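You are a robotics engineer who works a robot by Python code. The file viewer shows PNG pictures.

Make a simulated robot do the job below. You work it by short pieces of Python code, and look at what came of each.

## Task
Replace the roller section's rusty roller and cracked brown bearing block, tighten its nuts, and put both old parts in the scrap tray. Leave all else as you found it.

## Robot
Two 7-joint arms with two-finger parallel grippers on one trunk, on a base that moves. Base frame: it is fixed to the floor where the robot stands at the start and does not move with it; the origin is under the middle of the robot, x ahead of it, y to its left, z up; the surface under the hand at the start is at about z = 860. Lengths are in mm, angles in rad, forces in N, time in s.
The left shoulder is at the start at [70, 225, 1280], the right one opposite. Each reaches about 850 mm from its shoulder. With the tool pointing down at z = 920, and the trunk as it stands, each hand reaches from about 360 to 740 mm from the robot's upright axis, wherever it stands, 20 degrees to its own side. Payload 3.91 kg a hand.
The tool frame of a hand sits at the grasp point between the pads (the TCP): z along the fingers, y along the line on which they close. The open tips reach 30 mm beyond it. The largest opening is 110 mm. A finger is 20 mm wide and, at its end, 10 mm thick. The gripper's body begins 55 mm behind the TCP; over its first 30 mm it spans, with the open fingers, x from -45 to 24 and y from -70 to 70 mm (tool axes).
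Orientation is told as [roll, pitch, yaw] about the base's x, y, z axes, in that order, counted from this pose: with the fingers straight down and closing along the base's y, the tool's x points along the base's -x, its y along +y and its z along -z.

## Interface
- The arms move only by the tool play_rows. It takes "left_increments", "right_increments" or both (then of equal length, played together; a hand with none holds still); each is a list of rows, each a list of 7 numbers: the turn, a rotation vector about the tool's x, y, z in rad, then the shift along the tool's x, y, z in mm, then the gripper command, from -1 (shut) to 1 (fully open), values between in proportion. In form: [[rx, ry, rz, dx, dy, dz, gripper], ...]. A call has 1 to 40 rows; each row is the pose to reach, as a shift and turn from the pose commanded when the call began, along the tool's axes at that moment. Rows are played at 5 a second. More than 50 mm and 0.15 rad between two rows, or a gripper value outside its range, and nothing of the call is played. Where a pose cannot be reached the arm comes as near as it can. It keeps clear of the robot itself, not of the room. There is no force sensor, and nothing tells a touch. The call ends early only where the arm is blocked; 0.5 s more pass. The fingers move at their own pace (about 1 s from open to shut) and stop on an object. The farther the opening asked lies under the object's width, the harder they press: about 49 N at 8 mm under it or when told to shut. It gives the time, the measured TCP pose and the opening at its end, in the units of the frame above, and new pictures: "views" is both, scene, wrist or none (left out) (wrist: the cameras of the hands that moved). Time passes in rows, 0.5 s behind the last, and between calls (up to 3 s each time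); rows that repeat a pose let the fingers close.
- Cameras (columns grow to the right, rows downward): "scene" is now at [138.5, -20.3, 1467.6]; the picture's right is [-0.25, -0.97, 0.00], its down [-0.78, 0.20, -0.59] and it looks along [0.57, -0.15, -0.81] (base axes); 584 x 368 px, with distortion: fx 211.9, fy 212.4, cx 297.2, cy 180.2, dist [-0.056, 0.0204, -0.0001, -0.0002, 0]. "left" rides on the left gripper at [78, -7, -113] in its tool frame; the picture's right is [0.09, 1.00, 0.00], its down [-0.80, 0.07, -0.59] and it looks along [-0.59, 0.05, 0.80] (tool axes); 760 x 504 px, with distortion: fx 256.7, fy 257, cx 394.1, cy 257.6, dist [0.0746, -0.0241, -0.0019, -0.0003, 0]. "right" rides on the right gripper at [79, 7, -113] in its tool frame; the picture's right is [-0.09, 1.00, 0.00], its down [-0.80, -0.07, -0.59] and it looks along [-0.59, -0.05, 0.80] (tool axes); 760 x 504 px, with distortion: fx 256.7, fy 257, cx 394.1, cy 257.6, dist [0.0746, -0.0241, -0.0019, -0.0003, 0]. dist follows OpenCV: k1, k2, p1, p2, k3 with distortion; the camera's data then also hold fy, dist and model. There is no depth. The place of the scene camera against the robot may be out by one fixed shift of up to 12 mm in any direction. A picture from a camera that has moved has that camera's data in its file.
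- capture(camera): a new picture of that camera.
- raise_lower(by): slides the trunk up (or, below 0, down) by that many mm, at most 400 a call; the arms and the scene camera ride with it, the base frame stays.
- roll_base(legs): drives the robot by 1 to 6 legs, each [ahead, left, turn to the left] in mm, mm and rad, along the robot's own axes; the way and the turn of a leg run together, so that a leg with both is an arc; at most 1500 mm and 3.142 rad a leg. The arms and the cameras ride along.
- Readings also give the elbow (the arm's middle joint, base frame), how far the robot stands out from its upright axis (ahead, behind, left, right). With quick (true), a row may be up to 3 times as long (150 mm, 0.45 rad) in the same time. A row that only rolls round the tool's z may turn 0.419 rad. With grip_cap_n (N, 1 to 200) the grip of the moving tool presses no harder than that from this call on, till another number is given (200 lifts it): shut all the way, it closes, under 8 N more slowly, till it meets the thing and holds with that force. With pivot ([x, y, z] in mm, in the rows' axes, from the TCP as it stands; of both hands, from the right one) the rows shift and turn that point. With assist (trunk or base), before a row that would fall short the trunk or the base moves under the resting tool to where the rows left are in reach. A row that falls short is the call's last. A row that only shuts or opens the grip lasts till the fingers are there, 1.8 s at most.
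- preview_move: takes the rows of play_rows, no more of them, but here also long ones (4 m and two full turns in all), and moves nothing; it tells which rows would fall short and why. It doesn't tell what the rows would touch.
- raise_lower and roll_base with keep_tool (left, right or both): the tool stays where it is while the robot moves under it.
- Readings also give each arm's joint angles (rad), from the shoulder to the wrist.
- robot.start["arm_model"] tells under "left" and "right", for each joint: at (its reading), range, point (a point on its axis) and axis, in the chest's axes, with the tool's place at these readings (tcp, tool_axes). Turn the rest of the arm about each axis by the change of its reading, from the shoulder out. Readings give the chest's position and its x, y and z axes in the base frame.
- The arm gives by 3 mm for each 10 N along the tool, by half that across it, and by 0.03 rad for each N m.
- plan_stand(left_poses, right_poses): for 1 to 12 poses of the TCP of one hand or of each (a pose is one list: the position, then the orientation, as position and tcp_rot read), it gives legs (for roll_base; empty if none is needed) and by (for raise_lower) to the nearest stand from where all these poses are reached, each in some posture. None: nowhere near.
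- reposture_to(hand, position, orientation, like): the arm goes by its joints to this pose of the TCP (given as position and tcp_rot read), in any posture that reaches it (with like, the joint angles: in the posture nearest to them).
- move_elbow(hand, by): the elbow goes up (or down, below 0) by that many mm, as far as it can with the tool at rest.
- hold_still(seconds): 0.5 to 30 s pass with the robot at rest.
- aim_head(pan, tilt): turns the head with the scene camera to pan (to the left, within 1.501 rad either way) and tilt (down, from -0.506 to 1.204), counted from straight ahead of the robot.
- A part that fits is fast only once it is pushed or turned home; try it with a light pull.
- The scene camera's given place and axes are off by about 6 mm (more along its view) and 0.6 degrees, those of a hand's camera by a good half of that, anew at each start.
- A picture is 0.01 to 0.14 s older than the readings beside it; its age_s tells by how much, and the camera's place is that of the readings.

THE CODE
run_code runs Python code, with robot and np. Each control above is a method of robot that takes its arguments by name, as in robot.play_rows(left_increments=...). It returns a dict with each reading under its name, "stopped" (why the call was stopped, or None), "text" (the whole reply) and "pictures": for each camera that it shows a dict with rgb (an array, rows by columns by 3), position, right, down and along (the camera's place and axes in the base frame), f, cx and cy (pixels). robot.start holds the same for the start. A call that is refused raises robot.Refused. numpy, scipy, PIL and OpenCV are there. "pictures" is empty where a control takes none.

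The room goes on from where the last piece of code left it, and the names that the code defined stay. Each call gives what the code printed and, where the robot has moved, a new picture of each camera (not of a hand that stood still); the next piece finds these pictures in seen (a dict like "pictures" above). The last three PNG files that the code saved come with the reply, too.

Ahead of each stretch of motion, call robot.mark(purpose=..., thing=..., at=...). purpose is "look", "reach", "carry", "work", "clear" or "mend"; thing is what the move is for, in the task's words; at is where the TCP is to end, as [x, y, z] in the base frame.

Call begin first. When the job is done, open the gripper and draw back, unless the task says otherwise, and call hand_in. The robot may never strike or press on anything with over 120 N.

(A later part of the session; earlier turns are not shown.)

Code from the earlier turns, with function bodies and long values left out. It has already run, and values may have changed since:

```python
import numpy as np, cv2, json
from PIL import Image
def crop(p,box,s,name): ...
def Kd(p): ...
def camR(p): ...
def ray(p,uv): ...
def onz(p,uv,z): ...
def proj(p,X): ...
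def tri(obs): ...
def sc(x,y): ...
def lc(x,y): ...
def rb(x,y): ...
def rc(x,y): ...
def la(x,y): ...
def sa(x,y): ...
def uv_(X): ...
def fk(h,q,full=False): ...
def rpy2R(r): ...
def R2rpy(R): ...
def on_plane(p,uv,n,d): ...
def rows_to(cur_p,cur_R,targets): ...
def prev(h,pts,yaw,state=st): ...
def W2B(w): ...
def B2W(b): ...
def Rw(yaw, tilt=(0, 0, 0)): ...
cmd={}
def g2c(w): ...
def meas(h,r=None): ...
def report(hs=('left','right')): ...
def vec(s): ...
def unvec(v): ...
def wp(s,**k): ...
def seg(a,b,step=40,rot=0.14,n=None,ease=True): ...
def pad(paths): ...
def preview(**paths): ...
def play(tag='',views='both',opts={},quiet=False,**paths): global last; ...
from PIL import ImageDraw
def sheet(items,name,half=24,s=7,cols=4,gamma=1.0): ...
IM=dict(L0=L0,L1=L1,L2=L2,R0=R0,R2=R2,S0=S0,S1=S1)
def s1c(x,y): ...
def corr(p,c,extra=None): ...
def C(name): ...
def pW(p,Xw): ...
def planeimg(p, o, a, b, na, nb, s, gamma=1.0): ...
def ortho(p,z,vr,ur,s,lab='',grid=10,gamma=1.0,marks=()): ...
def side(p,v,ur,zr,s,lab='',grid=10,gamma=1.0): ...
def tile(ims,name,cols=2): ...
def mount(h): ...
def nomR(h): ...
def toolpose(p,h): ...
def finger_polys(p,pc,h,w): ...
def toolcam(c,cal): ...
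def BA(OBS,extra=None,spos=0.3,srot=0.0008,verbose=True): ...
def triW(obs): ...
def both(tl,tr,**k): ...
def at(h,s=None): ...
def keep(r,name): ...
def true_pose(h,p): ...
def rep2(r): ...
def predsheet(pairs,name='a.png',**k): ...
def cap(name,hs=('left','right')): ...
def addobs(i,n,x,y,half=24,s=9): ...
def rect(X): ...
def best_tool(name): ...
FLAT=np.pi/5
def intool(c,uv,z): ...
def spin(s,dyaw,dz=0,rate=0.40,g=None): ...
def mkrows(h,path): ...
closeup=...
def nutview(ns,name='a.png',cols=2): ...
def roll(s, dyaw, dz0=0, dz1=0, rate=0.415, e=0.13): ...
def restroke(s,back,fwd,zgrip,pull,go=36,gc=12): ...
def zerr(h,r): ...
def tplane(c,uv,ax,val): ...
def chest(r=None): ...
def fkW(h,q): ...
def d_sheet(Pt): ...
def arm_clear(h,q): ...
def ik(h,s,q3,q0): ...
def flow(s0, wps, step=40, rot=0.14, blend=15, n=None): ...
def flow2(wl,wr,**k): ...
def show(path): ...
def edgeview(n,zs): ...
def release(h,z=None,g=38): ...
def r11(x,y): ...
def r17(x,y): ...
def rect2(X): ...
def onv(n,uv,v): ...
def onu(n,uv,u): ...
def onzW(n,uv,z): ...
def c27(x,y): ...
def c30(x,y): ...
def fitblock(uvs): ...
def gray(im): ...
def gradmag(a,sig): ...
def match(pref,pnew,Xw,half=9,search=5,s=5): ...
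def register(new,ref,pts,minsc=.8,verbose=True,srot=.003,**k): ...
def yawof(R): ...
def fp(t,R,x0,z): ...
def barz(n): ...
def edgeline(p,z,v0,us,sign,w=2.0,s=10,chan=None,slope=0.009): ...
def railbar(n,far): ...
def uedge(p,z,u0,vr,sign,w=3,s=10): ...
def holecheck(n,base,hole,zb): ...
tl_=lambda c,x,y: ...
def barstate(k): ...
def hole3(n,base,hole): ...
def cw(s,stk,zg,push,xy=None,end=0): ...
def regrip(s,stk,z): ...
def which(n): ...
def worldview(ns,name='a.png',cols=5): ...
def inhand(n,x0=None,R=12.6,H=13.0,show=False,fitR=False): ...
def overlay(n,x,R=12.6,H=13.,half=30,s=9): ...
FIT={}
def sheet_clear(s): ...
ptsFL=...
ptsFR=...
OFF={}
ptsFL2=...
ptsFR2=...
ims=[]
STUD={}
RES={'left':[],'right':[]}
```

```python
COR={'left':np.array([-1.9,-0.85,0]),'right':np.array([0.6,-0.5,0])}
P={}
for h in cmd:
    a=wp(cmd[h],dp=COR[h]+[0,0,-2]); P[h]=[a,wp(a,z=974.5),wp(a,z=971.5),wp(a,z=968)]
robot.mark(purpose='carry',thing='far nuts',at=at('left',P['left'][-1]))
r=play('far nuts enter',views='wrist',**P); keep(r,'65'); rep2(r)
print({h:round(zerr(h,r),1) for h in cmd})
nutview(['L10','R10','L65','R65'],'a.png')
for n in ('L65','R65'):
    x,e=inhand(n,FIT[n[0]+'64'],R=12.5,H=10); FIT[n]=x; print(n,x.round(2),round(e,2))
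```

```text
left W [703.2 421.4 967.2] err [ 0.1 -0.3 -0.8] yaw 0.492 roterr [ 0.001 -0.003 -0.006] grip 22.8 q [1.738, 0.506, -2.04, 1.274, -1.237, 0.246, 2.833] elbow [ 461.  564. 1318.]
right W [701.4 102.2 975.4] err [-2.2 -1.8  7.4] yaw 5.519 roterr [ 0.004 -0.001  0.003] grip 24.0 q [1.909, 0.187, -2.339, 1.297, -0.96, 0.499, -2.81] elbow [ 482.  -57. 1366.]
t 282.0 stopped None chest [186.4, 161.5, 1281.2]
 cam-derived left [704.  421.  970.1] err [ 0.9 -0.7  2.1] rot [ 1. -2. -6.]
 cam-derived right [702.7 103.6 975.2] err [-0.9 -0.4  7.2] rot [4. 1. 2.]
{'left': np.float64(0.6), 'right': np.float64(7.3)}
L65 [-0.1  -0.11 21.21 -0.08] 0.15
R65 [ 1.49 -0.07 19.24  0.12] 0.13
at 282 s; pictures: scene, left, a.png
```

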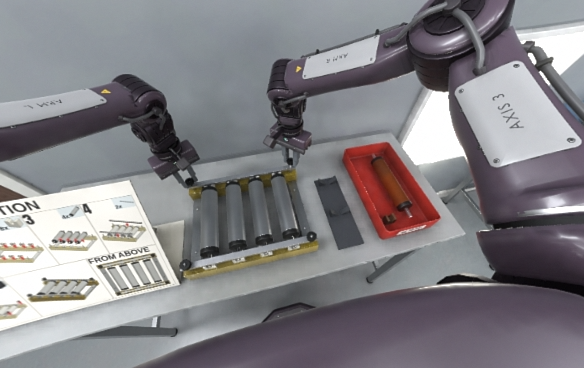

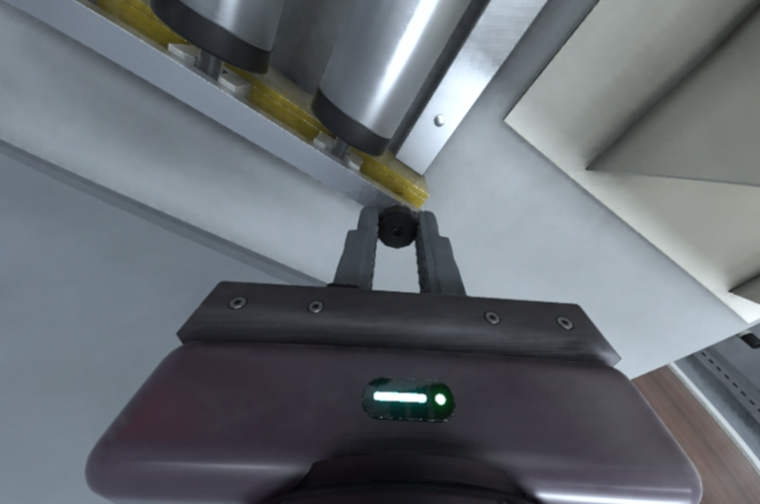

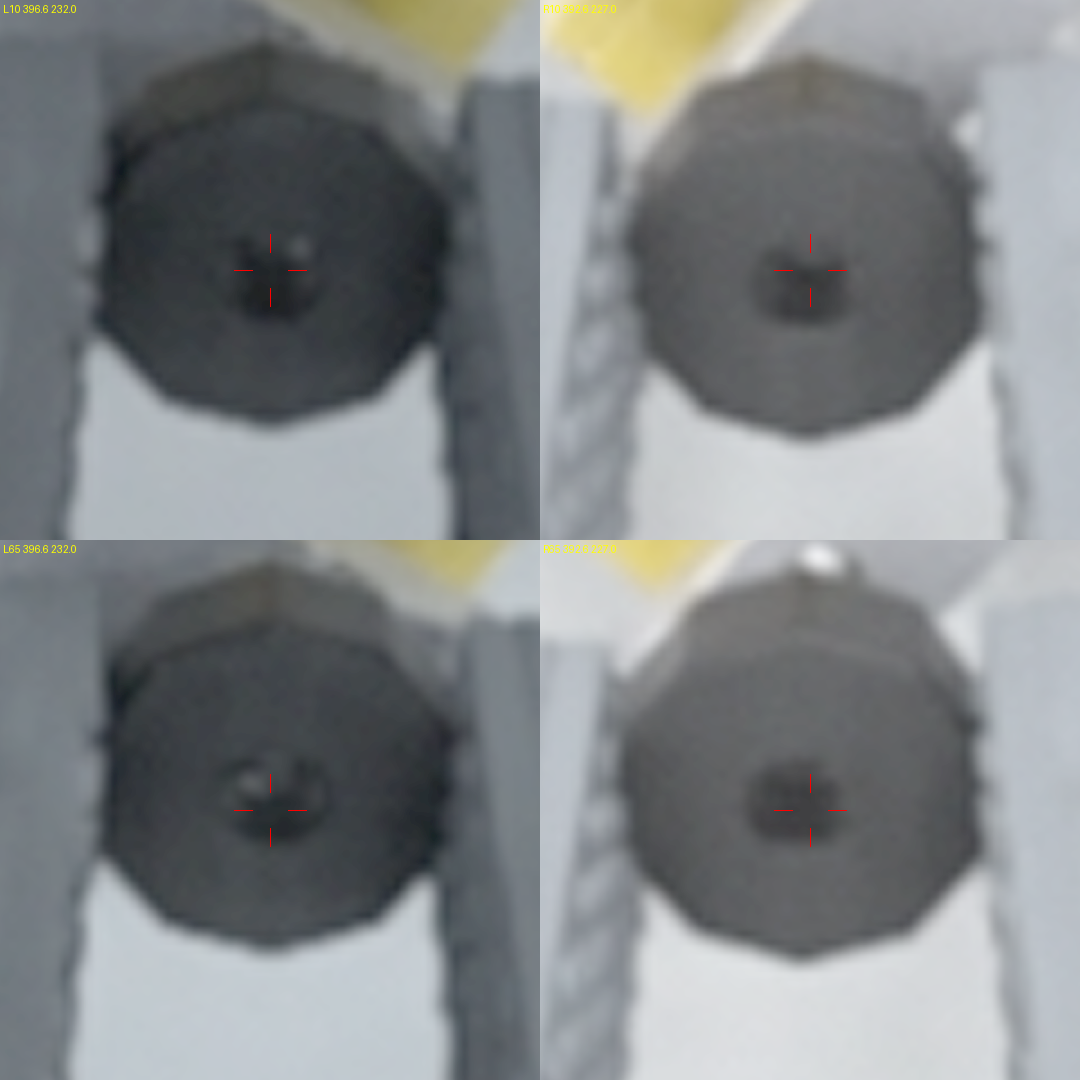

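```python
for k in (6,7,8,9,10):
    ref='R'+str(k); new='R65'
    x,e=inhand(ref,[0,0,20.5,.08],R=12.5,H=10)
    t,Rm=register(new,ref,ptsFR2,half=6,srot=.006,verbose=False)
    t0,R0_=best_tool(ref)
    stud=t0+R0_@np.r_[x[:2],x[2]+8]
    f=FIT[new][:3]; nut=t+Rm@np.r_[f[:2],f[2]+10]
    print('   ',ref,'tool',t.round(1),'off',(stud-nut).round(2),'in tool',(Rm.T@(stud-nut)).round(2))
closeup(['R64','R65','R10','R9'],'a.png',box=(360,180,425,235),s=12,g=.7)
tile([Image.fromarray(IM[n]['rgb']).crop(b).resize((720,540),Image.BICUBIC) for n,b in (('R62',(500,115,600,190)),('R63',(545,135,645,210)))],'b.png')
```

```text
R65 registered on 6 pts, res px [-0.3  0.3  1.  -1.  -0.2  0.9 -0.1 -0.4  0.1  0.1  0.  -0.1] corr [ 0.14 -1.86 -0.51] [ -8.2  -7.2 -11.9]
    R6 tool [701.5 103.7 975.2] off [ -0.89   0.66 -12.24] in tool [ 1.14  0.   12.23]
R65 registered on 6 pts, res px [-0.2  0.2  0.6 -0.5 -0.3  0.4 -0.1 -0.5  0.   0.1  0.2  0. ] corr [ 1.1  -1.3  -0.03] [-6.4 -7.  -5.1]
    R7 tool [702.6 103.9 975. ] off [ -0.66   0.89 -11.85] in tool [ 1.12  0.26 11.84]
R65 registered on 6 pts, res px [-0.4  0.3  0.5 -0.7 -0.1  0.5  0.1 -0.6  0.1  0.1 -0.2 -0. ] corr [ 0.09 -1.66  0.44] [-11.   -4.2 -12.3]
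    R8 tool [702.4 103.1 974.8] off [ -0.54   0.5  -11.06] in tool [ 0.81  0.09 11.06]
R65 registered on 6 pts, res px [-0.5  0.1  0.4 -0.1  0.   0.5 -0.4 -0.2  0.   0.2  0.2 -0.6] corr [ 0.46 -3.74 -0.  ] [-10.3  -4.1 -10.3]
    R9 tool [701.4 104.9 973.8] off [-0.61  0.76 -9.97] in tool [1.02 0.21 9.96]
R65 registered on 6 pts, res px [-0.2  0.3  0.3 -0.3 -0.1  0.3 -0.5 -0.1  0.   0.1  0.3 -0.2] corr [ 0.59 -1.51 -0.78] [ -7.   -0.8 -11.3]
    R10 tool [702.5 104.6 975.5] off [-0.66  0.13 -5.17] in tool [ 0.58 -0.33  5.17]
at 282 s; pictures: a.png, b.png
```

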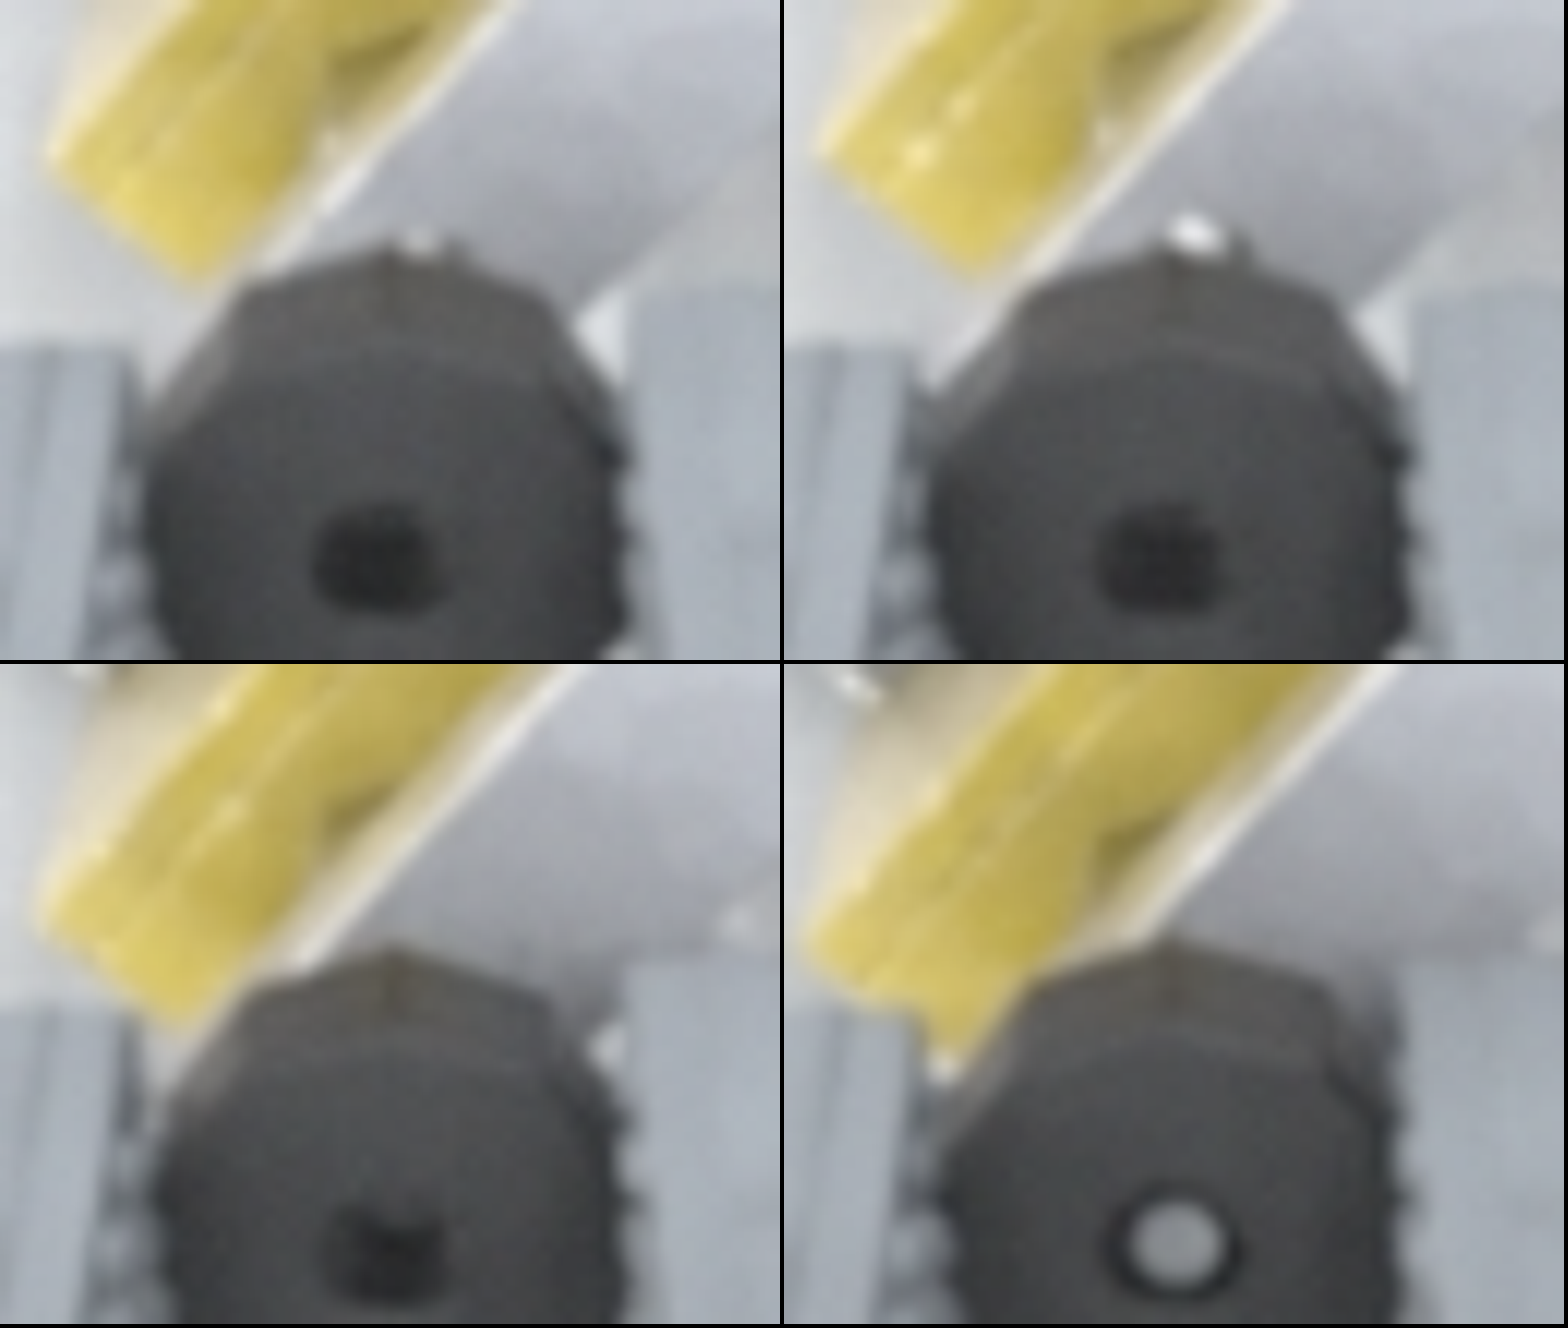

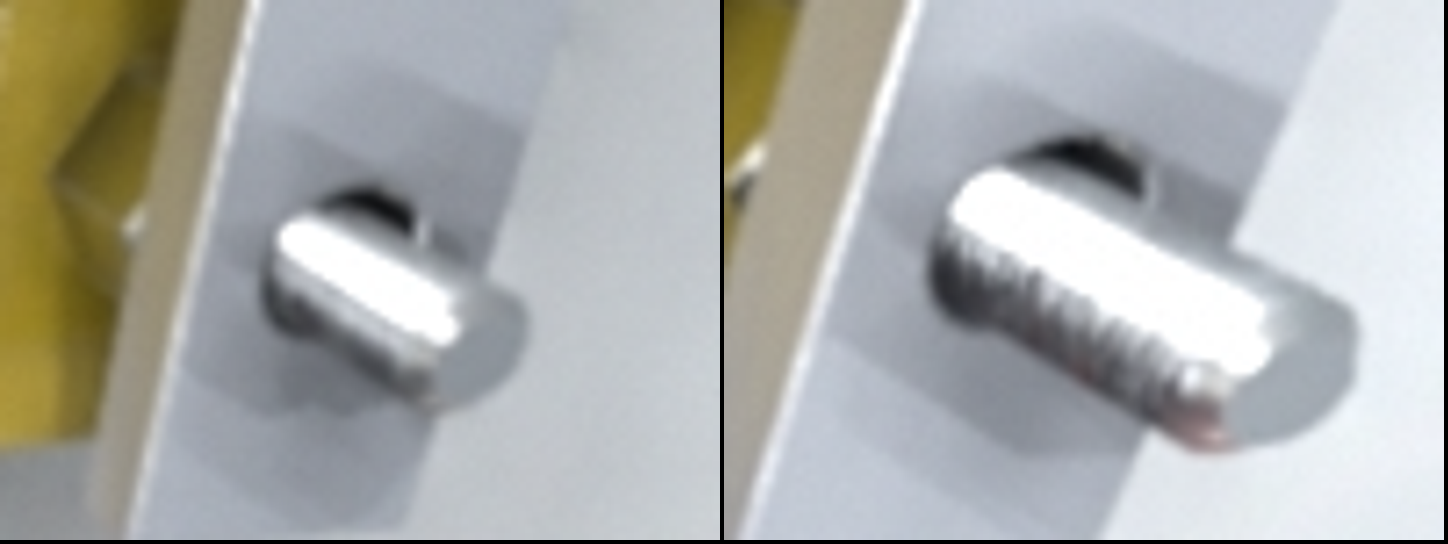

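```python
s=cmd['right']; y=s['yaw']; Xt=np.array([-np.cos(y),-np.sin(y),0]); Yt=np.array([-np.sin(y),np.cos(y),0])
P=[wp(wp(s,dp=a*Xt+b*Yt),z=z) for a,b,z in ((0,0,974.5),(0.5,0.35,974.5),(1.0,0.7,974),(1.1,0.8,972),(1.1,0.8,969.5))]
robot.mark(purpose='mend',thing='far right nut',at=at('right',P[-1]))
r=play('right nut slide',views='wrist',right=P); keep(r,'66'); rep2(r); print(zerr('right',r))
def studoff(new,ks=(6,7,8,9)):
    c=new[0]; pts=ptsFL2 if c=='L' else ptsFR2; o=[]
    FIT[new]=inhand(new,FIT[c+'64'],R=12.5,H=10)[0]
    import io,contextlib
    for k in ks:
        ref=c+str(k); x,e=inhand(ref,[0,0,20.5,-.11 if c=='L' else .08],R=12.5,H=10)
        with contextlib.redirect_stdout(io.StringIO()): t,Rm=register(new,ref,pts,half=6,srot=.006,verbose=False)
        t0,R0_=best_tool(ref); f=FIT[new][:3]
        o.append(Rm.T@(t0+R0_@np.r_[x[:2],x[2]+8]-t-Rm@np.r_[f[:2],f[2]+10]))
    print(new,'in hand',FIT[new].round(2),'stud in tool axes',np.round(o,2).tolist())
studoff('R66')
nutview(['R65','R66'],'a.png')
```

```text
right W [703.3 106.  970.4] err [-0.1  0.6  0.9] yaw 5.519 roterr [0.001 0.004 0.002] grip 23.2 q [1.902, 0.185, -2.339, 1.302, -0.958, 0.49, -2.803] elbow [ 484.  -53. 1366.]
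t 283.4 stopped None chest [189.2, 160.2, 1280.9]
 cam-derived right [702.6 104.8 969.4] err [-0.8 -0.5 -0.1] rot [0. 3. 3.]
0.41094769495362016
R66 in hand [-0.03 -0.21 21.56  0.25] stud in tool axes [[1.85, -1.02, 4.8], [1.81, -0.77, 4.51], [1.61, -0.95, 3.48], [1.71, -0.73, 2.72]]
at 283 s; pictures: scene, right, a.png
```

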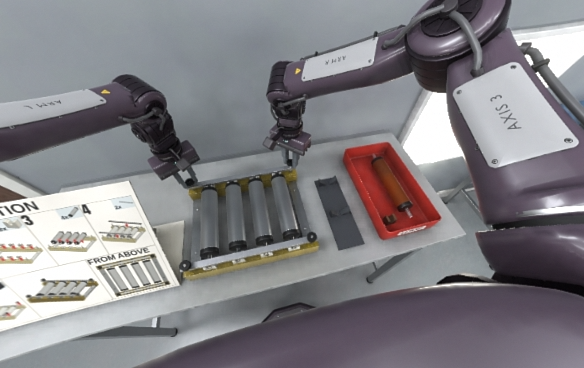

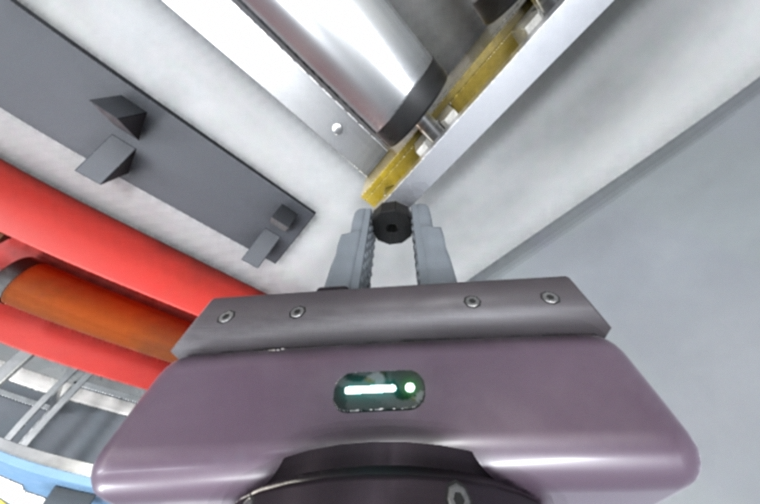

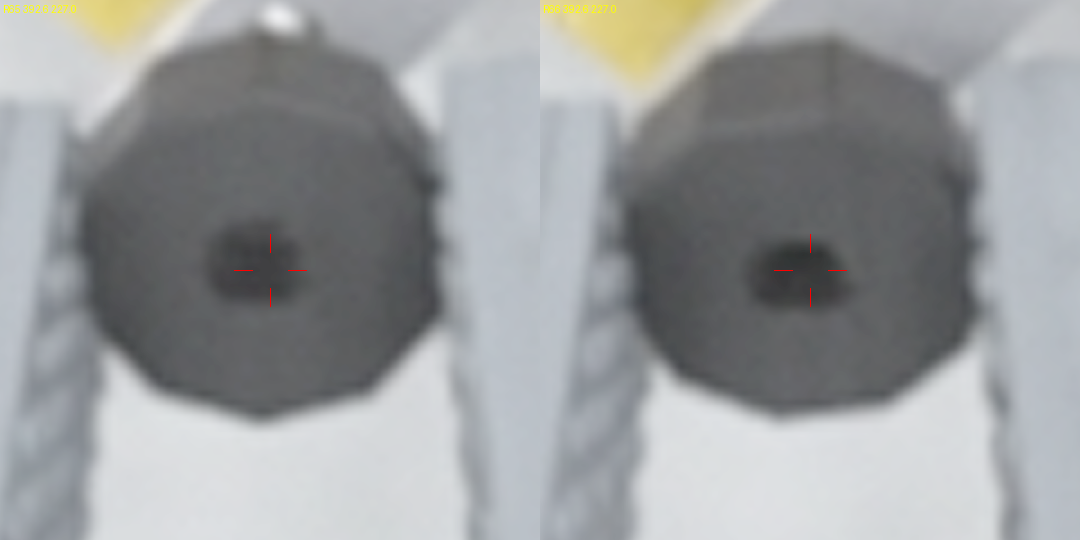

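```python
tl=wp(cmd['left'],z=962); tr=wp(wp(cmd['right'],dp=-0.6*Yt),z=961.5)
robot.mark(purpose='work',thing='far nuts',at=at('left',tl))
r=play('far nuts to thread',views='wrist',**both(tl,tr,step=3,ease=False)); keep(r,'67'); rep2(r); print({h:round(zerr(h,r),1) for h in cmd})
studoff('L67'); studoff('R67')
nutview(['L9','R9','L67','R67'],'a.png')
```

```text
left W [702.1 420.8 965.1] err [-1.  -0.9  3.1] yaw 0.492 roterr [ 0.004 -0.    -0.003] grip 22.8 q [1.733, 0.51, -2.037, 1.279, -1.236, 0.239, 2.836] elbow [ 462.  567. 1316.]
right W [700.5 104.9 964.4] err [-2.5 -0.   2.9] yaw 5.519 roterr [-0.001 -0.002 -0.   ] grip 23.2 q [1.89, 0.185, -2.34, 1.3, -0.948, 0.475, -2.798] elbow [ 485.  -56. 1361.]
t 284.3 stopped None chest [187.8, 161.2, 1281.1]
 cam-derived left [703.4 421.3 965.1] err [ 0.3 -0.4  3.1] rot [ 2.  0. -3.]
 cam-derived right [702.3 104.7 964.3] err [-0.6 -0.2  2.8] rot [-0. -4.  2.]
{'left': np.float64(3.1), 'right': np.float64(2.9)}
L67 in hand [-2.000e-02 -4.000e-02  2.123e+01 -7.000e-02] stud in tool axes [[-0.11, 0.45, 1.0], [0.02, 0.52, -0.47], [0.87, 0.26, -2.63], [0.34, 0.28, -2.62]]
R67 in hand [-0.06 -0.23 21.63  0.24] stud in tool axes [[1.43, -0.25, -1.04], [1.58, -0.13, -1.72], [1.3, -0.26, -2.43], [1.39, -0.16, -3.52]]
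at 284 s; pictures: scene, right, a.png
```

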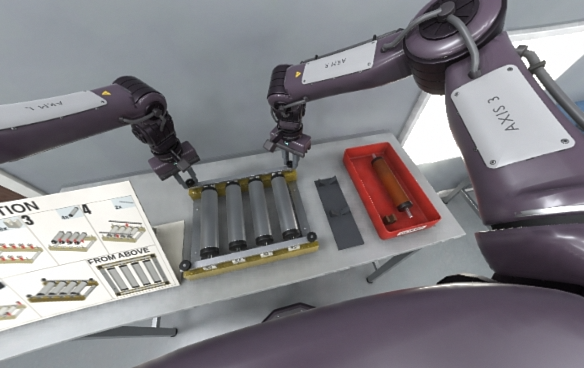

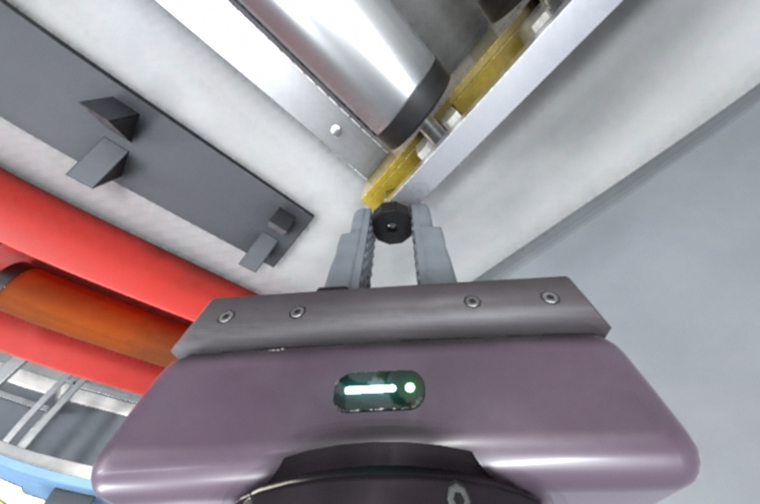

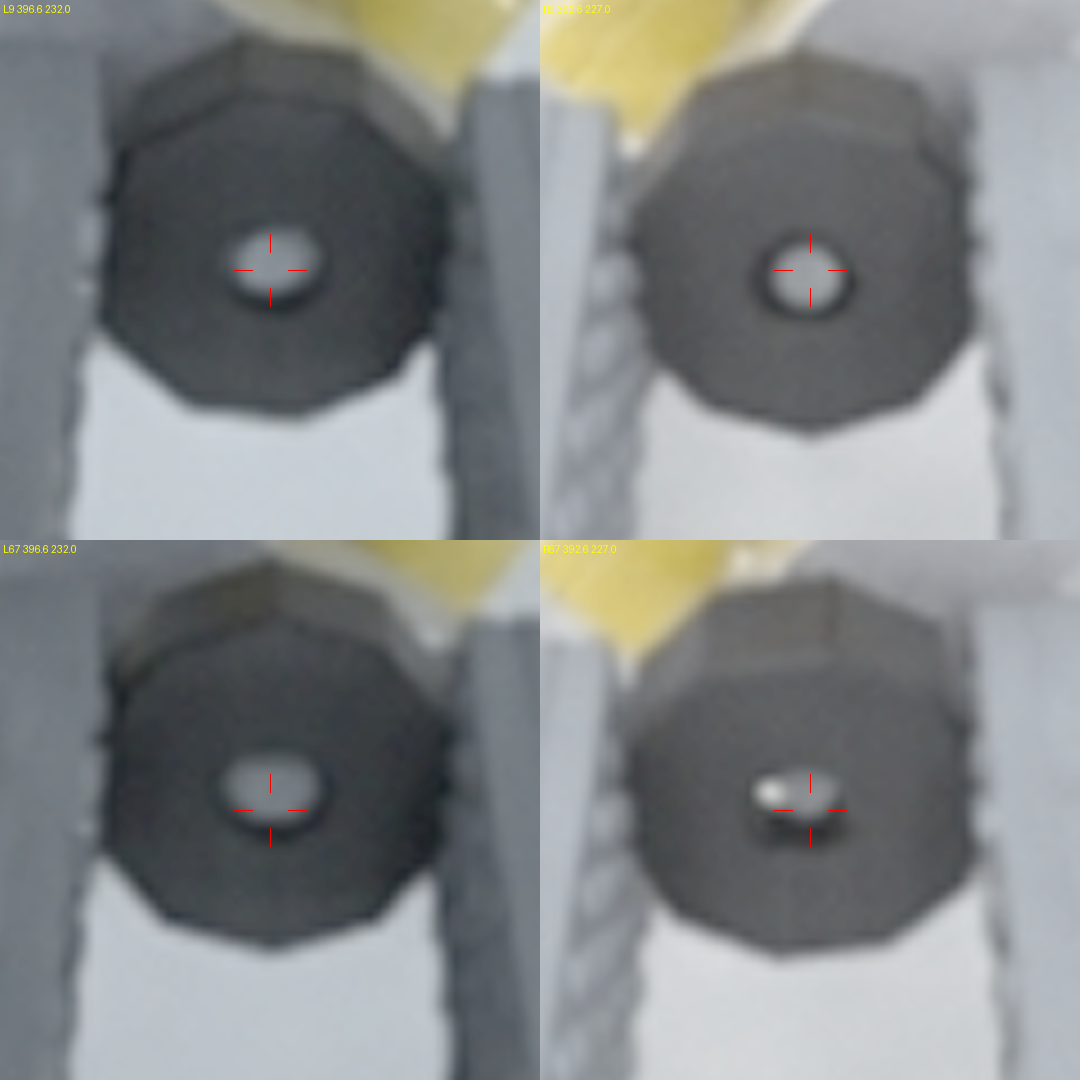

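```python
s=cmd['right']
a=wp(s,z=964.3); b=wp(a,g=33); c=wp(b,p=[701.6,106.0,964.3])
robot.mark(purpose='mend',thing='far right nut',at=at('right',c))
r=play('let right nut settle',views='wrist',right=[a,b,c]); keep(r,'68'); rep2(r)
nutview(['R9','R67','R68','R64'],'a.png')
```

```text
right W [700.1 105.4 965.4] err [-1.5 -0.6  1.1] yaw 5.519 roterr [-0.002 -0.001 -0.   ] grip 33.0 q [1.894, 0.185, -2.339, 1.307, -0.951, 0.473, -2.794] elbow [ 483.  -56. 1362.]
t 285.3 stopped None chest [187.8, 161.3, 1280.9]
 cam-derived right [699.2 105.2 963.5] err [-2.4 -0.8 -0.8] rot [-1. -2.  2.]
at 285 s; pictures: scene, right, a.png
```

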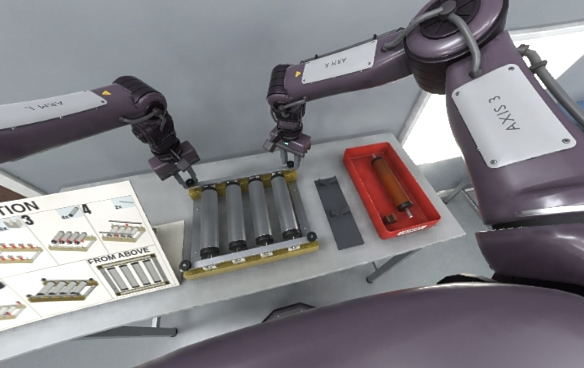

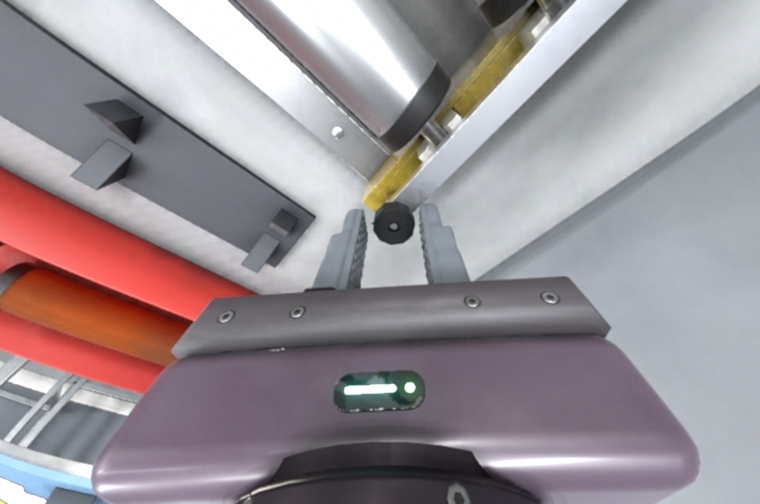

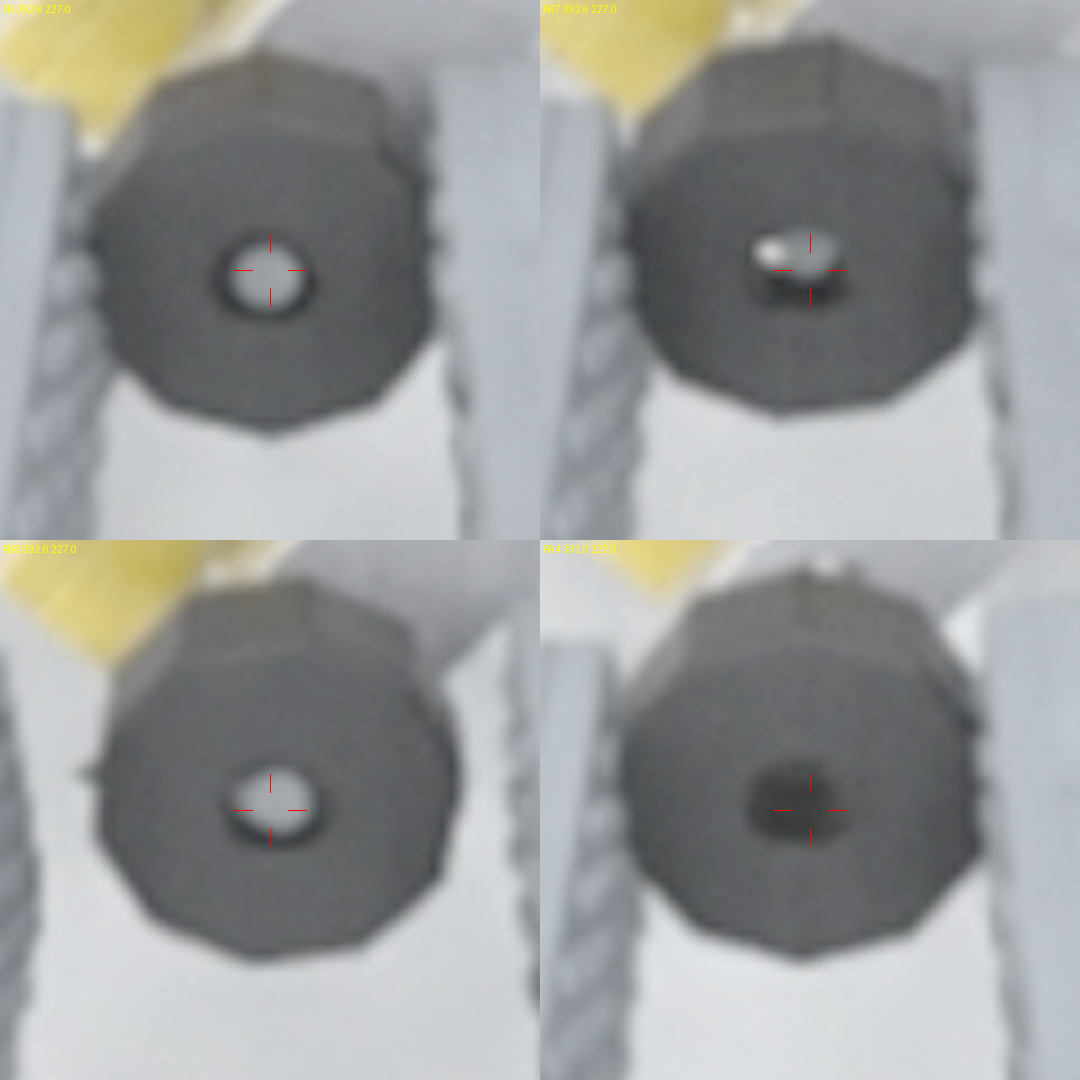

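```python
S9=9*FLAT
a=wp(cmd['right'],p=[701.9,106.3,964.3],g=12)
PR=[wp(a,g=33),a]+roll(a,-S9,dz0=-2.8,dz1=0); PR+=[wp(PR[-1],z=967)]
l0=cmd['left']; PL=[l0,l0]+roll(l0,-S9,dz0=-0.3,dz1=0); PL+=[wp(PL[-1],z=967)]
print(preview(left=PL,right=PR))
robot.mark(purpose='work',thing='far nuts',at=at('left',PL[-1]))
r=play('screw far 1',views='wrist',left=PL,right=PR); keep(r,'69'); rep2(r); print({h:round(zerr(h,r),1) for h in cmd})
nutview(['L67','R68','L69','R69'],'a.png')
```

```text
every row is in reach
left W [703.4 421.7 963.7] err [ 0.3  0.1 -3.3] yaw -5.163 roterr [ 0.003 -0.    -0.001] grip 22.8 q [1.861, 0.461, -2.264, 1.346, -1.068, 0.365, -2.705] elbow [ 462.  554. 1349.]
right W [701.2 106.9 964.3] err [-0.7  0.6 -2.7] yaw -0.136 roterr [-0.003 -0.001  0.004] grip 23.2 q [1.663, 0.298, -1.916, 1.21, -1.3, 0.188, 2.627] elbow [ 489.  -86. 1302.]
t 289.7 stopped None chest [191.7, 160.5, 1281.1]
 cam-derived left [704.  422.3 964.8] err [ 0.9  0.6 -2.2] rot [ 2. -2. -2.]
 cam-derived right [700.4 106.5 962.5] err [-1.5  0.2 -4.5] rot [-3.  1.  5.]
{'left': np.float64(-2.8), 'right': np.float64(-3.6)}
at 290 s; pictures: scene, right, left, a.png
```

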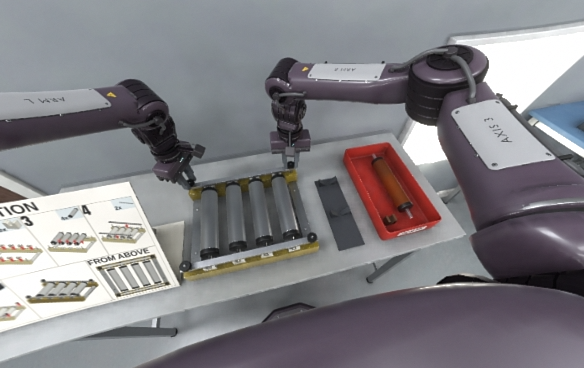

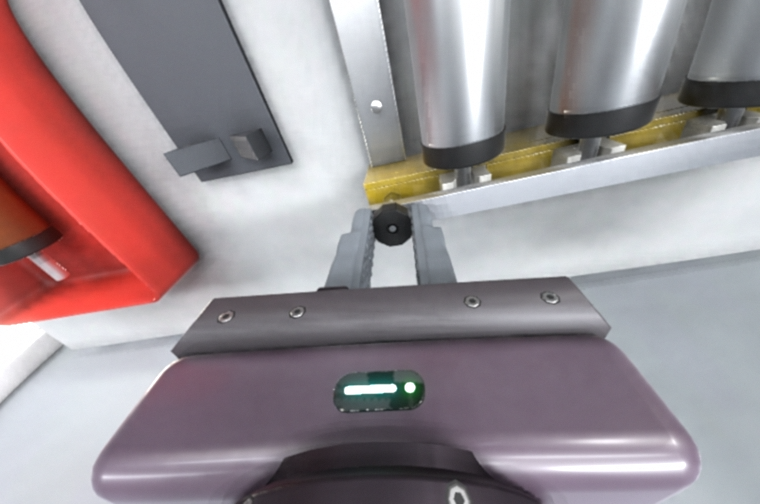

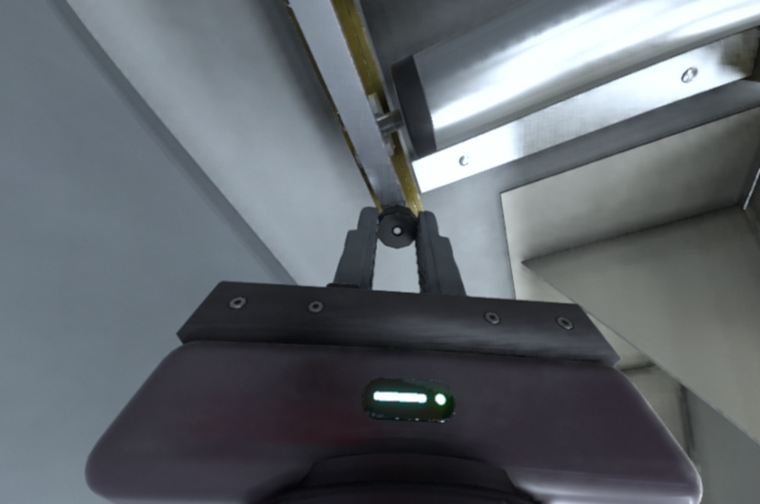

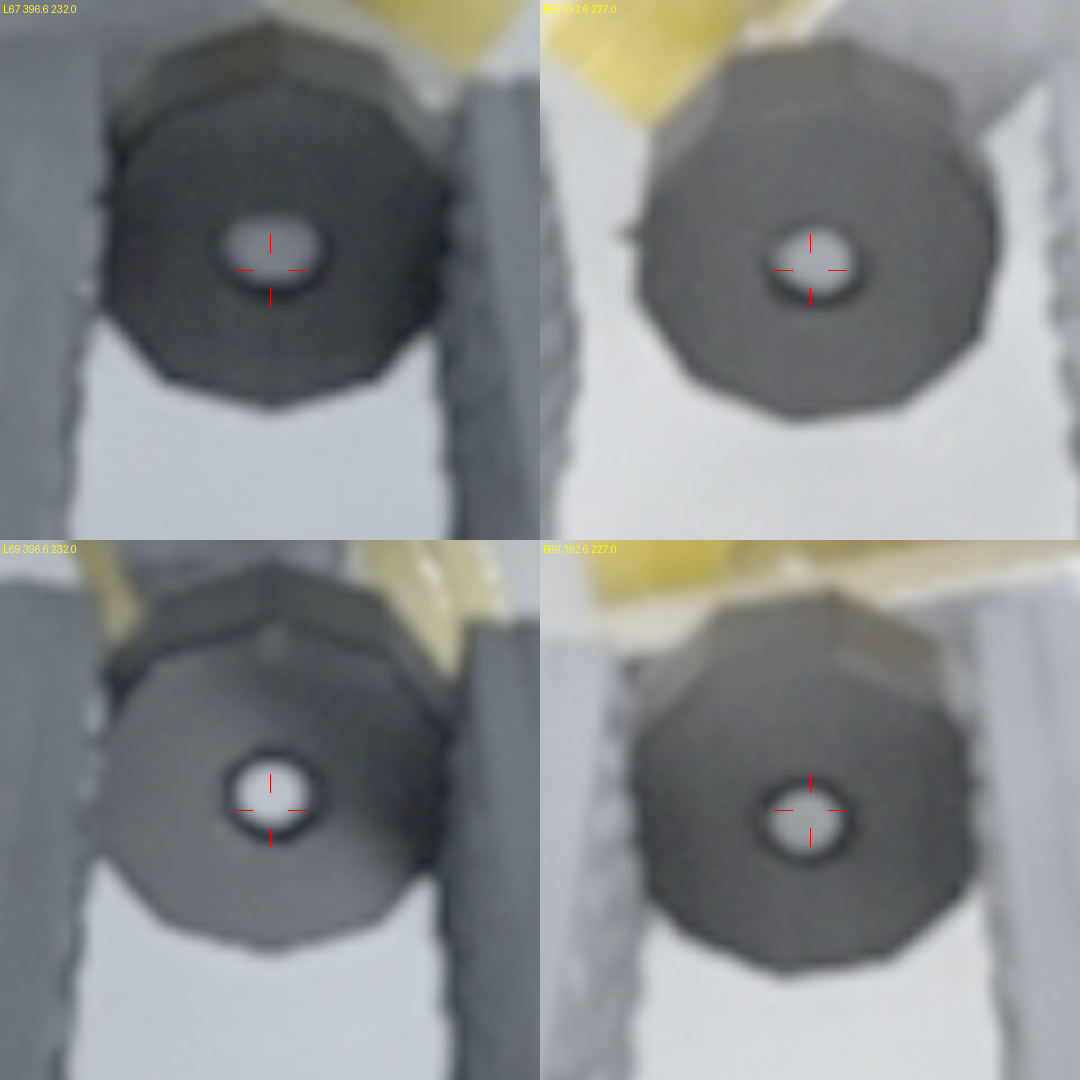

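```python
XY={'left':(703.3,421.7),'right':(701.5,106.2)}
robot.mark(purpose='work',thing='far nuts',at=at('left',wp(cmd['left'],z=961)))
for k,zg in enumerate((963.5,962.6,961.7)):
    P={}
    for h in cmd:
        s=cmd[h]; pre=[]
        if k==0: s=wp(s,p=[*XY[h],963.8]); pre=[s]
        P[h]=pre+cw(s,S9,zg,1.0)
    r=play('screw far %d'%(k+2),views='wrist',**P); keep(r,'70_%d'%k); print({h:round(zerr(h,r),1) for h in cmd})
    if r['stopped']: break
nutview(['L70_0','R70_0','L70_1','R70_1','L70_2','R70_2'],'a.png')
```

```text
left W [703.  421.1 960.6] err [-0.3 -0.6 -1.9] yaw -5.163 roterr [ 0.002 -0.001 -0.009] grip 22.8 q [1.861, 0.452, -2.267, 1.337, -1.068, 0.372, -2.712] elbow [ 463.  552. 1344.]
right W [701.1 105.1 961.9] err [-0.4 -1.1 -0.6] yaw -0.136 roterr [ 0.003 -0.    -0.005] grip 23.2 q [1.677, 0.295, -1.941, 1.21, -1.281, 0.209, 2.642] elbow [ 485.  -83. 1304.]
t 298.1 stopped None chest [189.7, 162.7, 1278.8]
{'left': np.float64(-1.0), 'right': np.float64(-1.3)}
left W [703.1 421.7 961.8] err [-0.2 -0.   0.2] yaw -5.163 roterr [ 0.     0.    -0.009] grip 24.0 q [1.854, 0.454, -2.265, 1.333, -1.066, 0.37, -2.716] elbow [ 464.  551. 1344.]
right W [700.2 106.6 963.3] err [-1.3  0.4  1.7] yaw -0.136 roterr [-0.004  0.003 -0.001] grip 24.0 q [1.642, 0.298, -1.88, 1.19, -1.326, 0.166, 2.613] elbow [ 489.  -83. 1292.]
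t 305.9 stopped None chest [189.9, 160.6, 1277.8]
{'left': np.float64(-0.7), 'right': np.float64(0.9)}
left W [702.5 421.4 958.4] err [-0.8 -0.3 -2.3] yaw -5.163 roterr [-0.004 -0.    -0.01 ] grip 24.6 q [1.894, 0.431, -2.34, 1.351, -1.0, 0.414, -2.674] elbow [ 462.  548. 1352.]
right W [700.2 106.6 962.8] err [-1.3  0.4  2.1] yaw -0.136 roterr [-0.001 -0.001 -0.004] grip 24.6 q [1.646, 0.297, -1.883, 1.19, -1.325, 0.169, 2.616] elbow [ 488.  -83. 1295.]
t 313.9 stopped None chest [188.7, 159.7, 1277.5]
{'left': np.float64(-1.4), 'right': np.float64(0.9)}
at 314 s; pictures: scene, left, a.png
```

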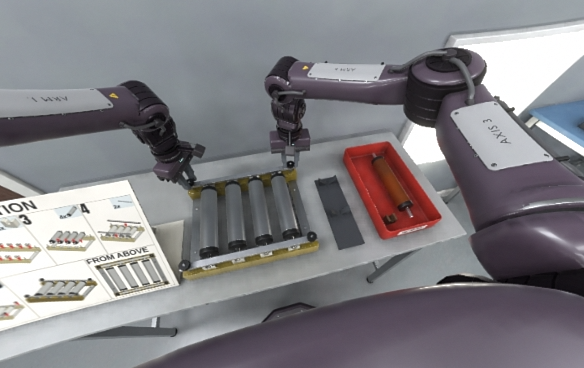

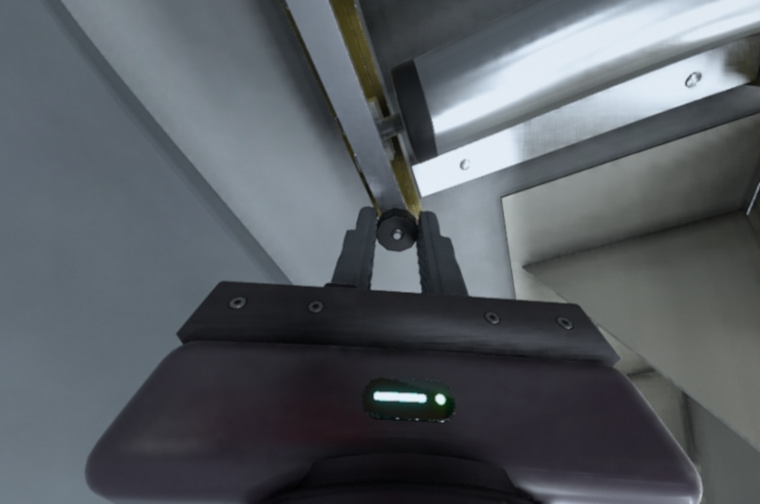

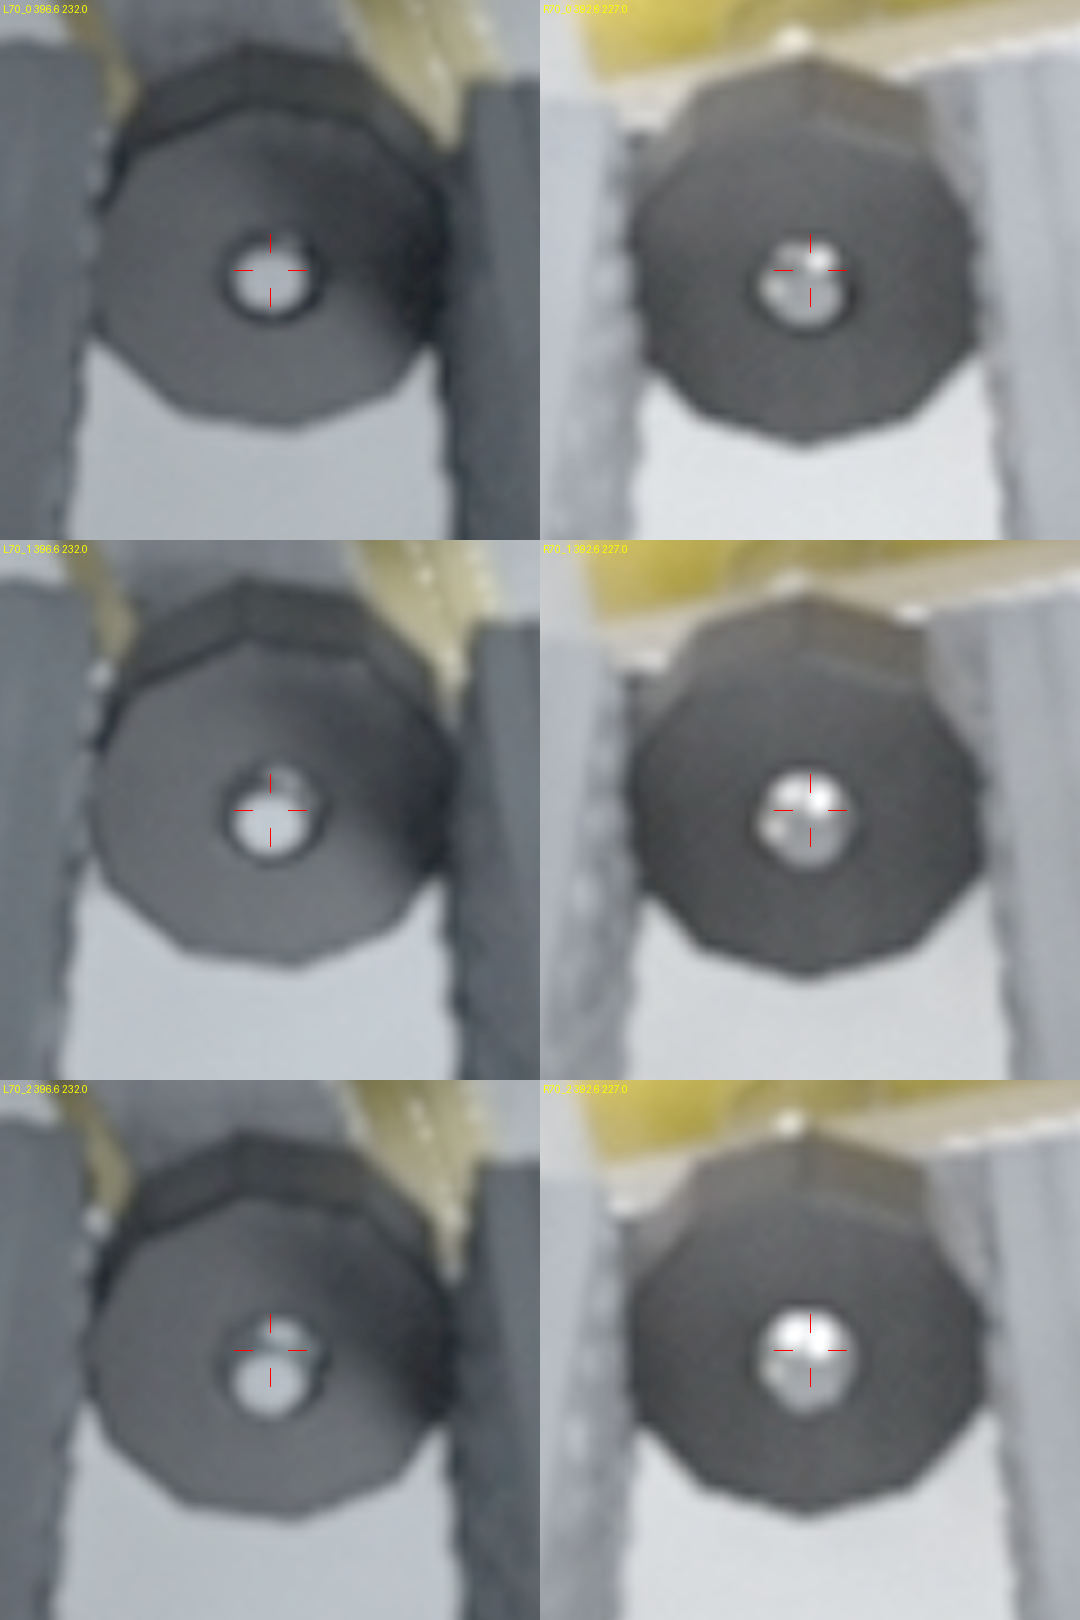

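```python
P={}
for h in cmd:
    p=regrip(cmd[h],S9,961.2 if h=='left' else 960.8); P[h]=p+roll(p[-1],-4.7,dz0=-0.5)
robot.mark(purpose='work',thing='far nuts',at=at('left',P['left'][-1]))
r=play('screw far 5',views='wrist',**P); keep(r,'71'); rep2(r)
nutview(['L70_2','R70_2','L71','R71'],'a.png')
worldview(['L4','L70_2','L71','R4','R70_2','R71'],'b.png',cols=3)
```

```text
left W [702.8 422.  958.7] err [-0.5  0.3 -2. ] yaw -4.208 roterr [-0.    -0.001  0.014] grip 23.0 q [1.813, 0.475, -2.194, 1.314, -1.122, 0.33, -1.777] elbow [ 464.  559. 1333.]
right W [699.6 104.3 961.7] err [-1.9 -1.9  1.4] yaw 0.819 roterr [-0.003 -0.002  0.022] grip 23.0 q [1.676, 0.293, -1.943, 1.211, -1.281, 0.206, 1.662] elbow [ 487.  -84. 1301.]
t 321.5 stopped None chest [190.6, 160.2, 1279.4]
 cam-derived left [704.3 421.2 959.9] err [ 1.  -0.5 -0.8] rot [-2.  0. 12.]
 cam-derived right [700.  104.6 959.9] err [-1.5 -1.6 -0.4] rot [-1. -2. 24.]
at 322 s; pictures: scene, right, left, a.png, b.png
```

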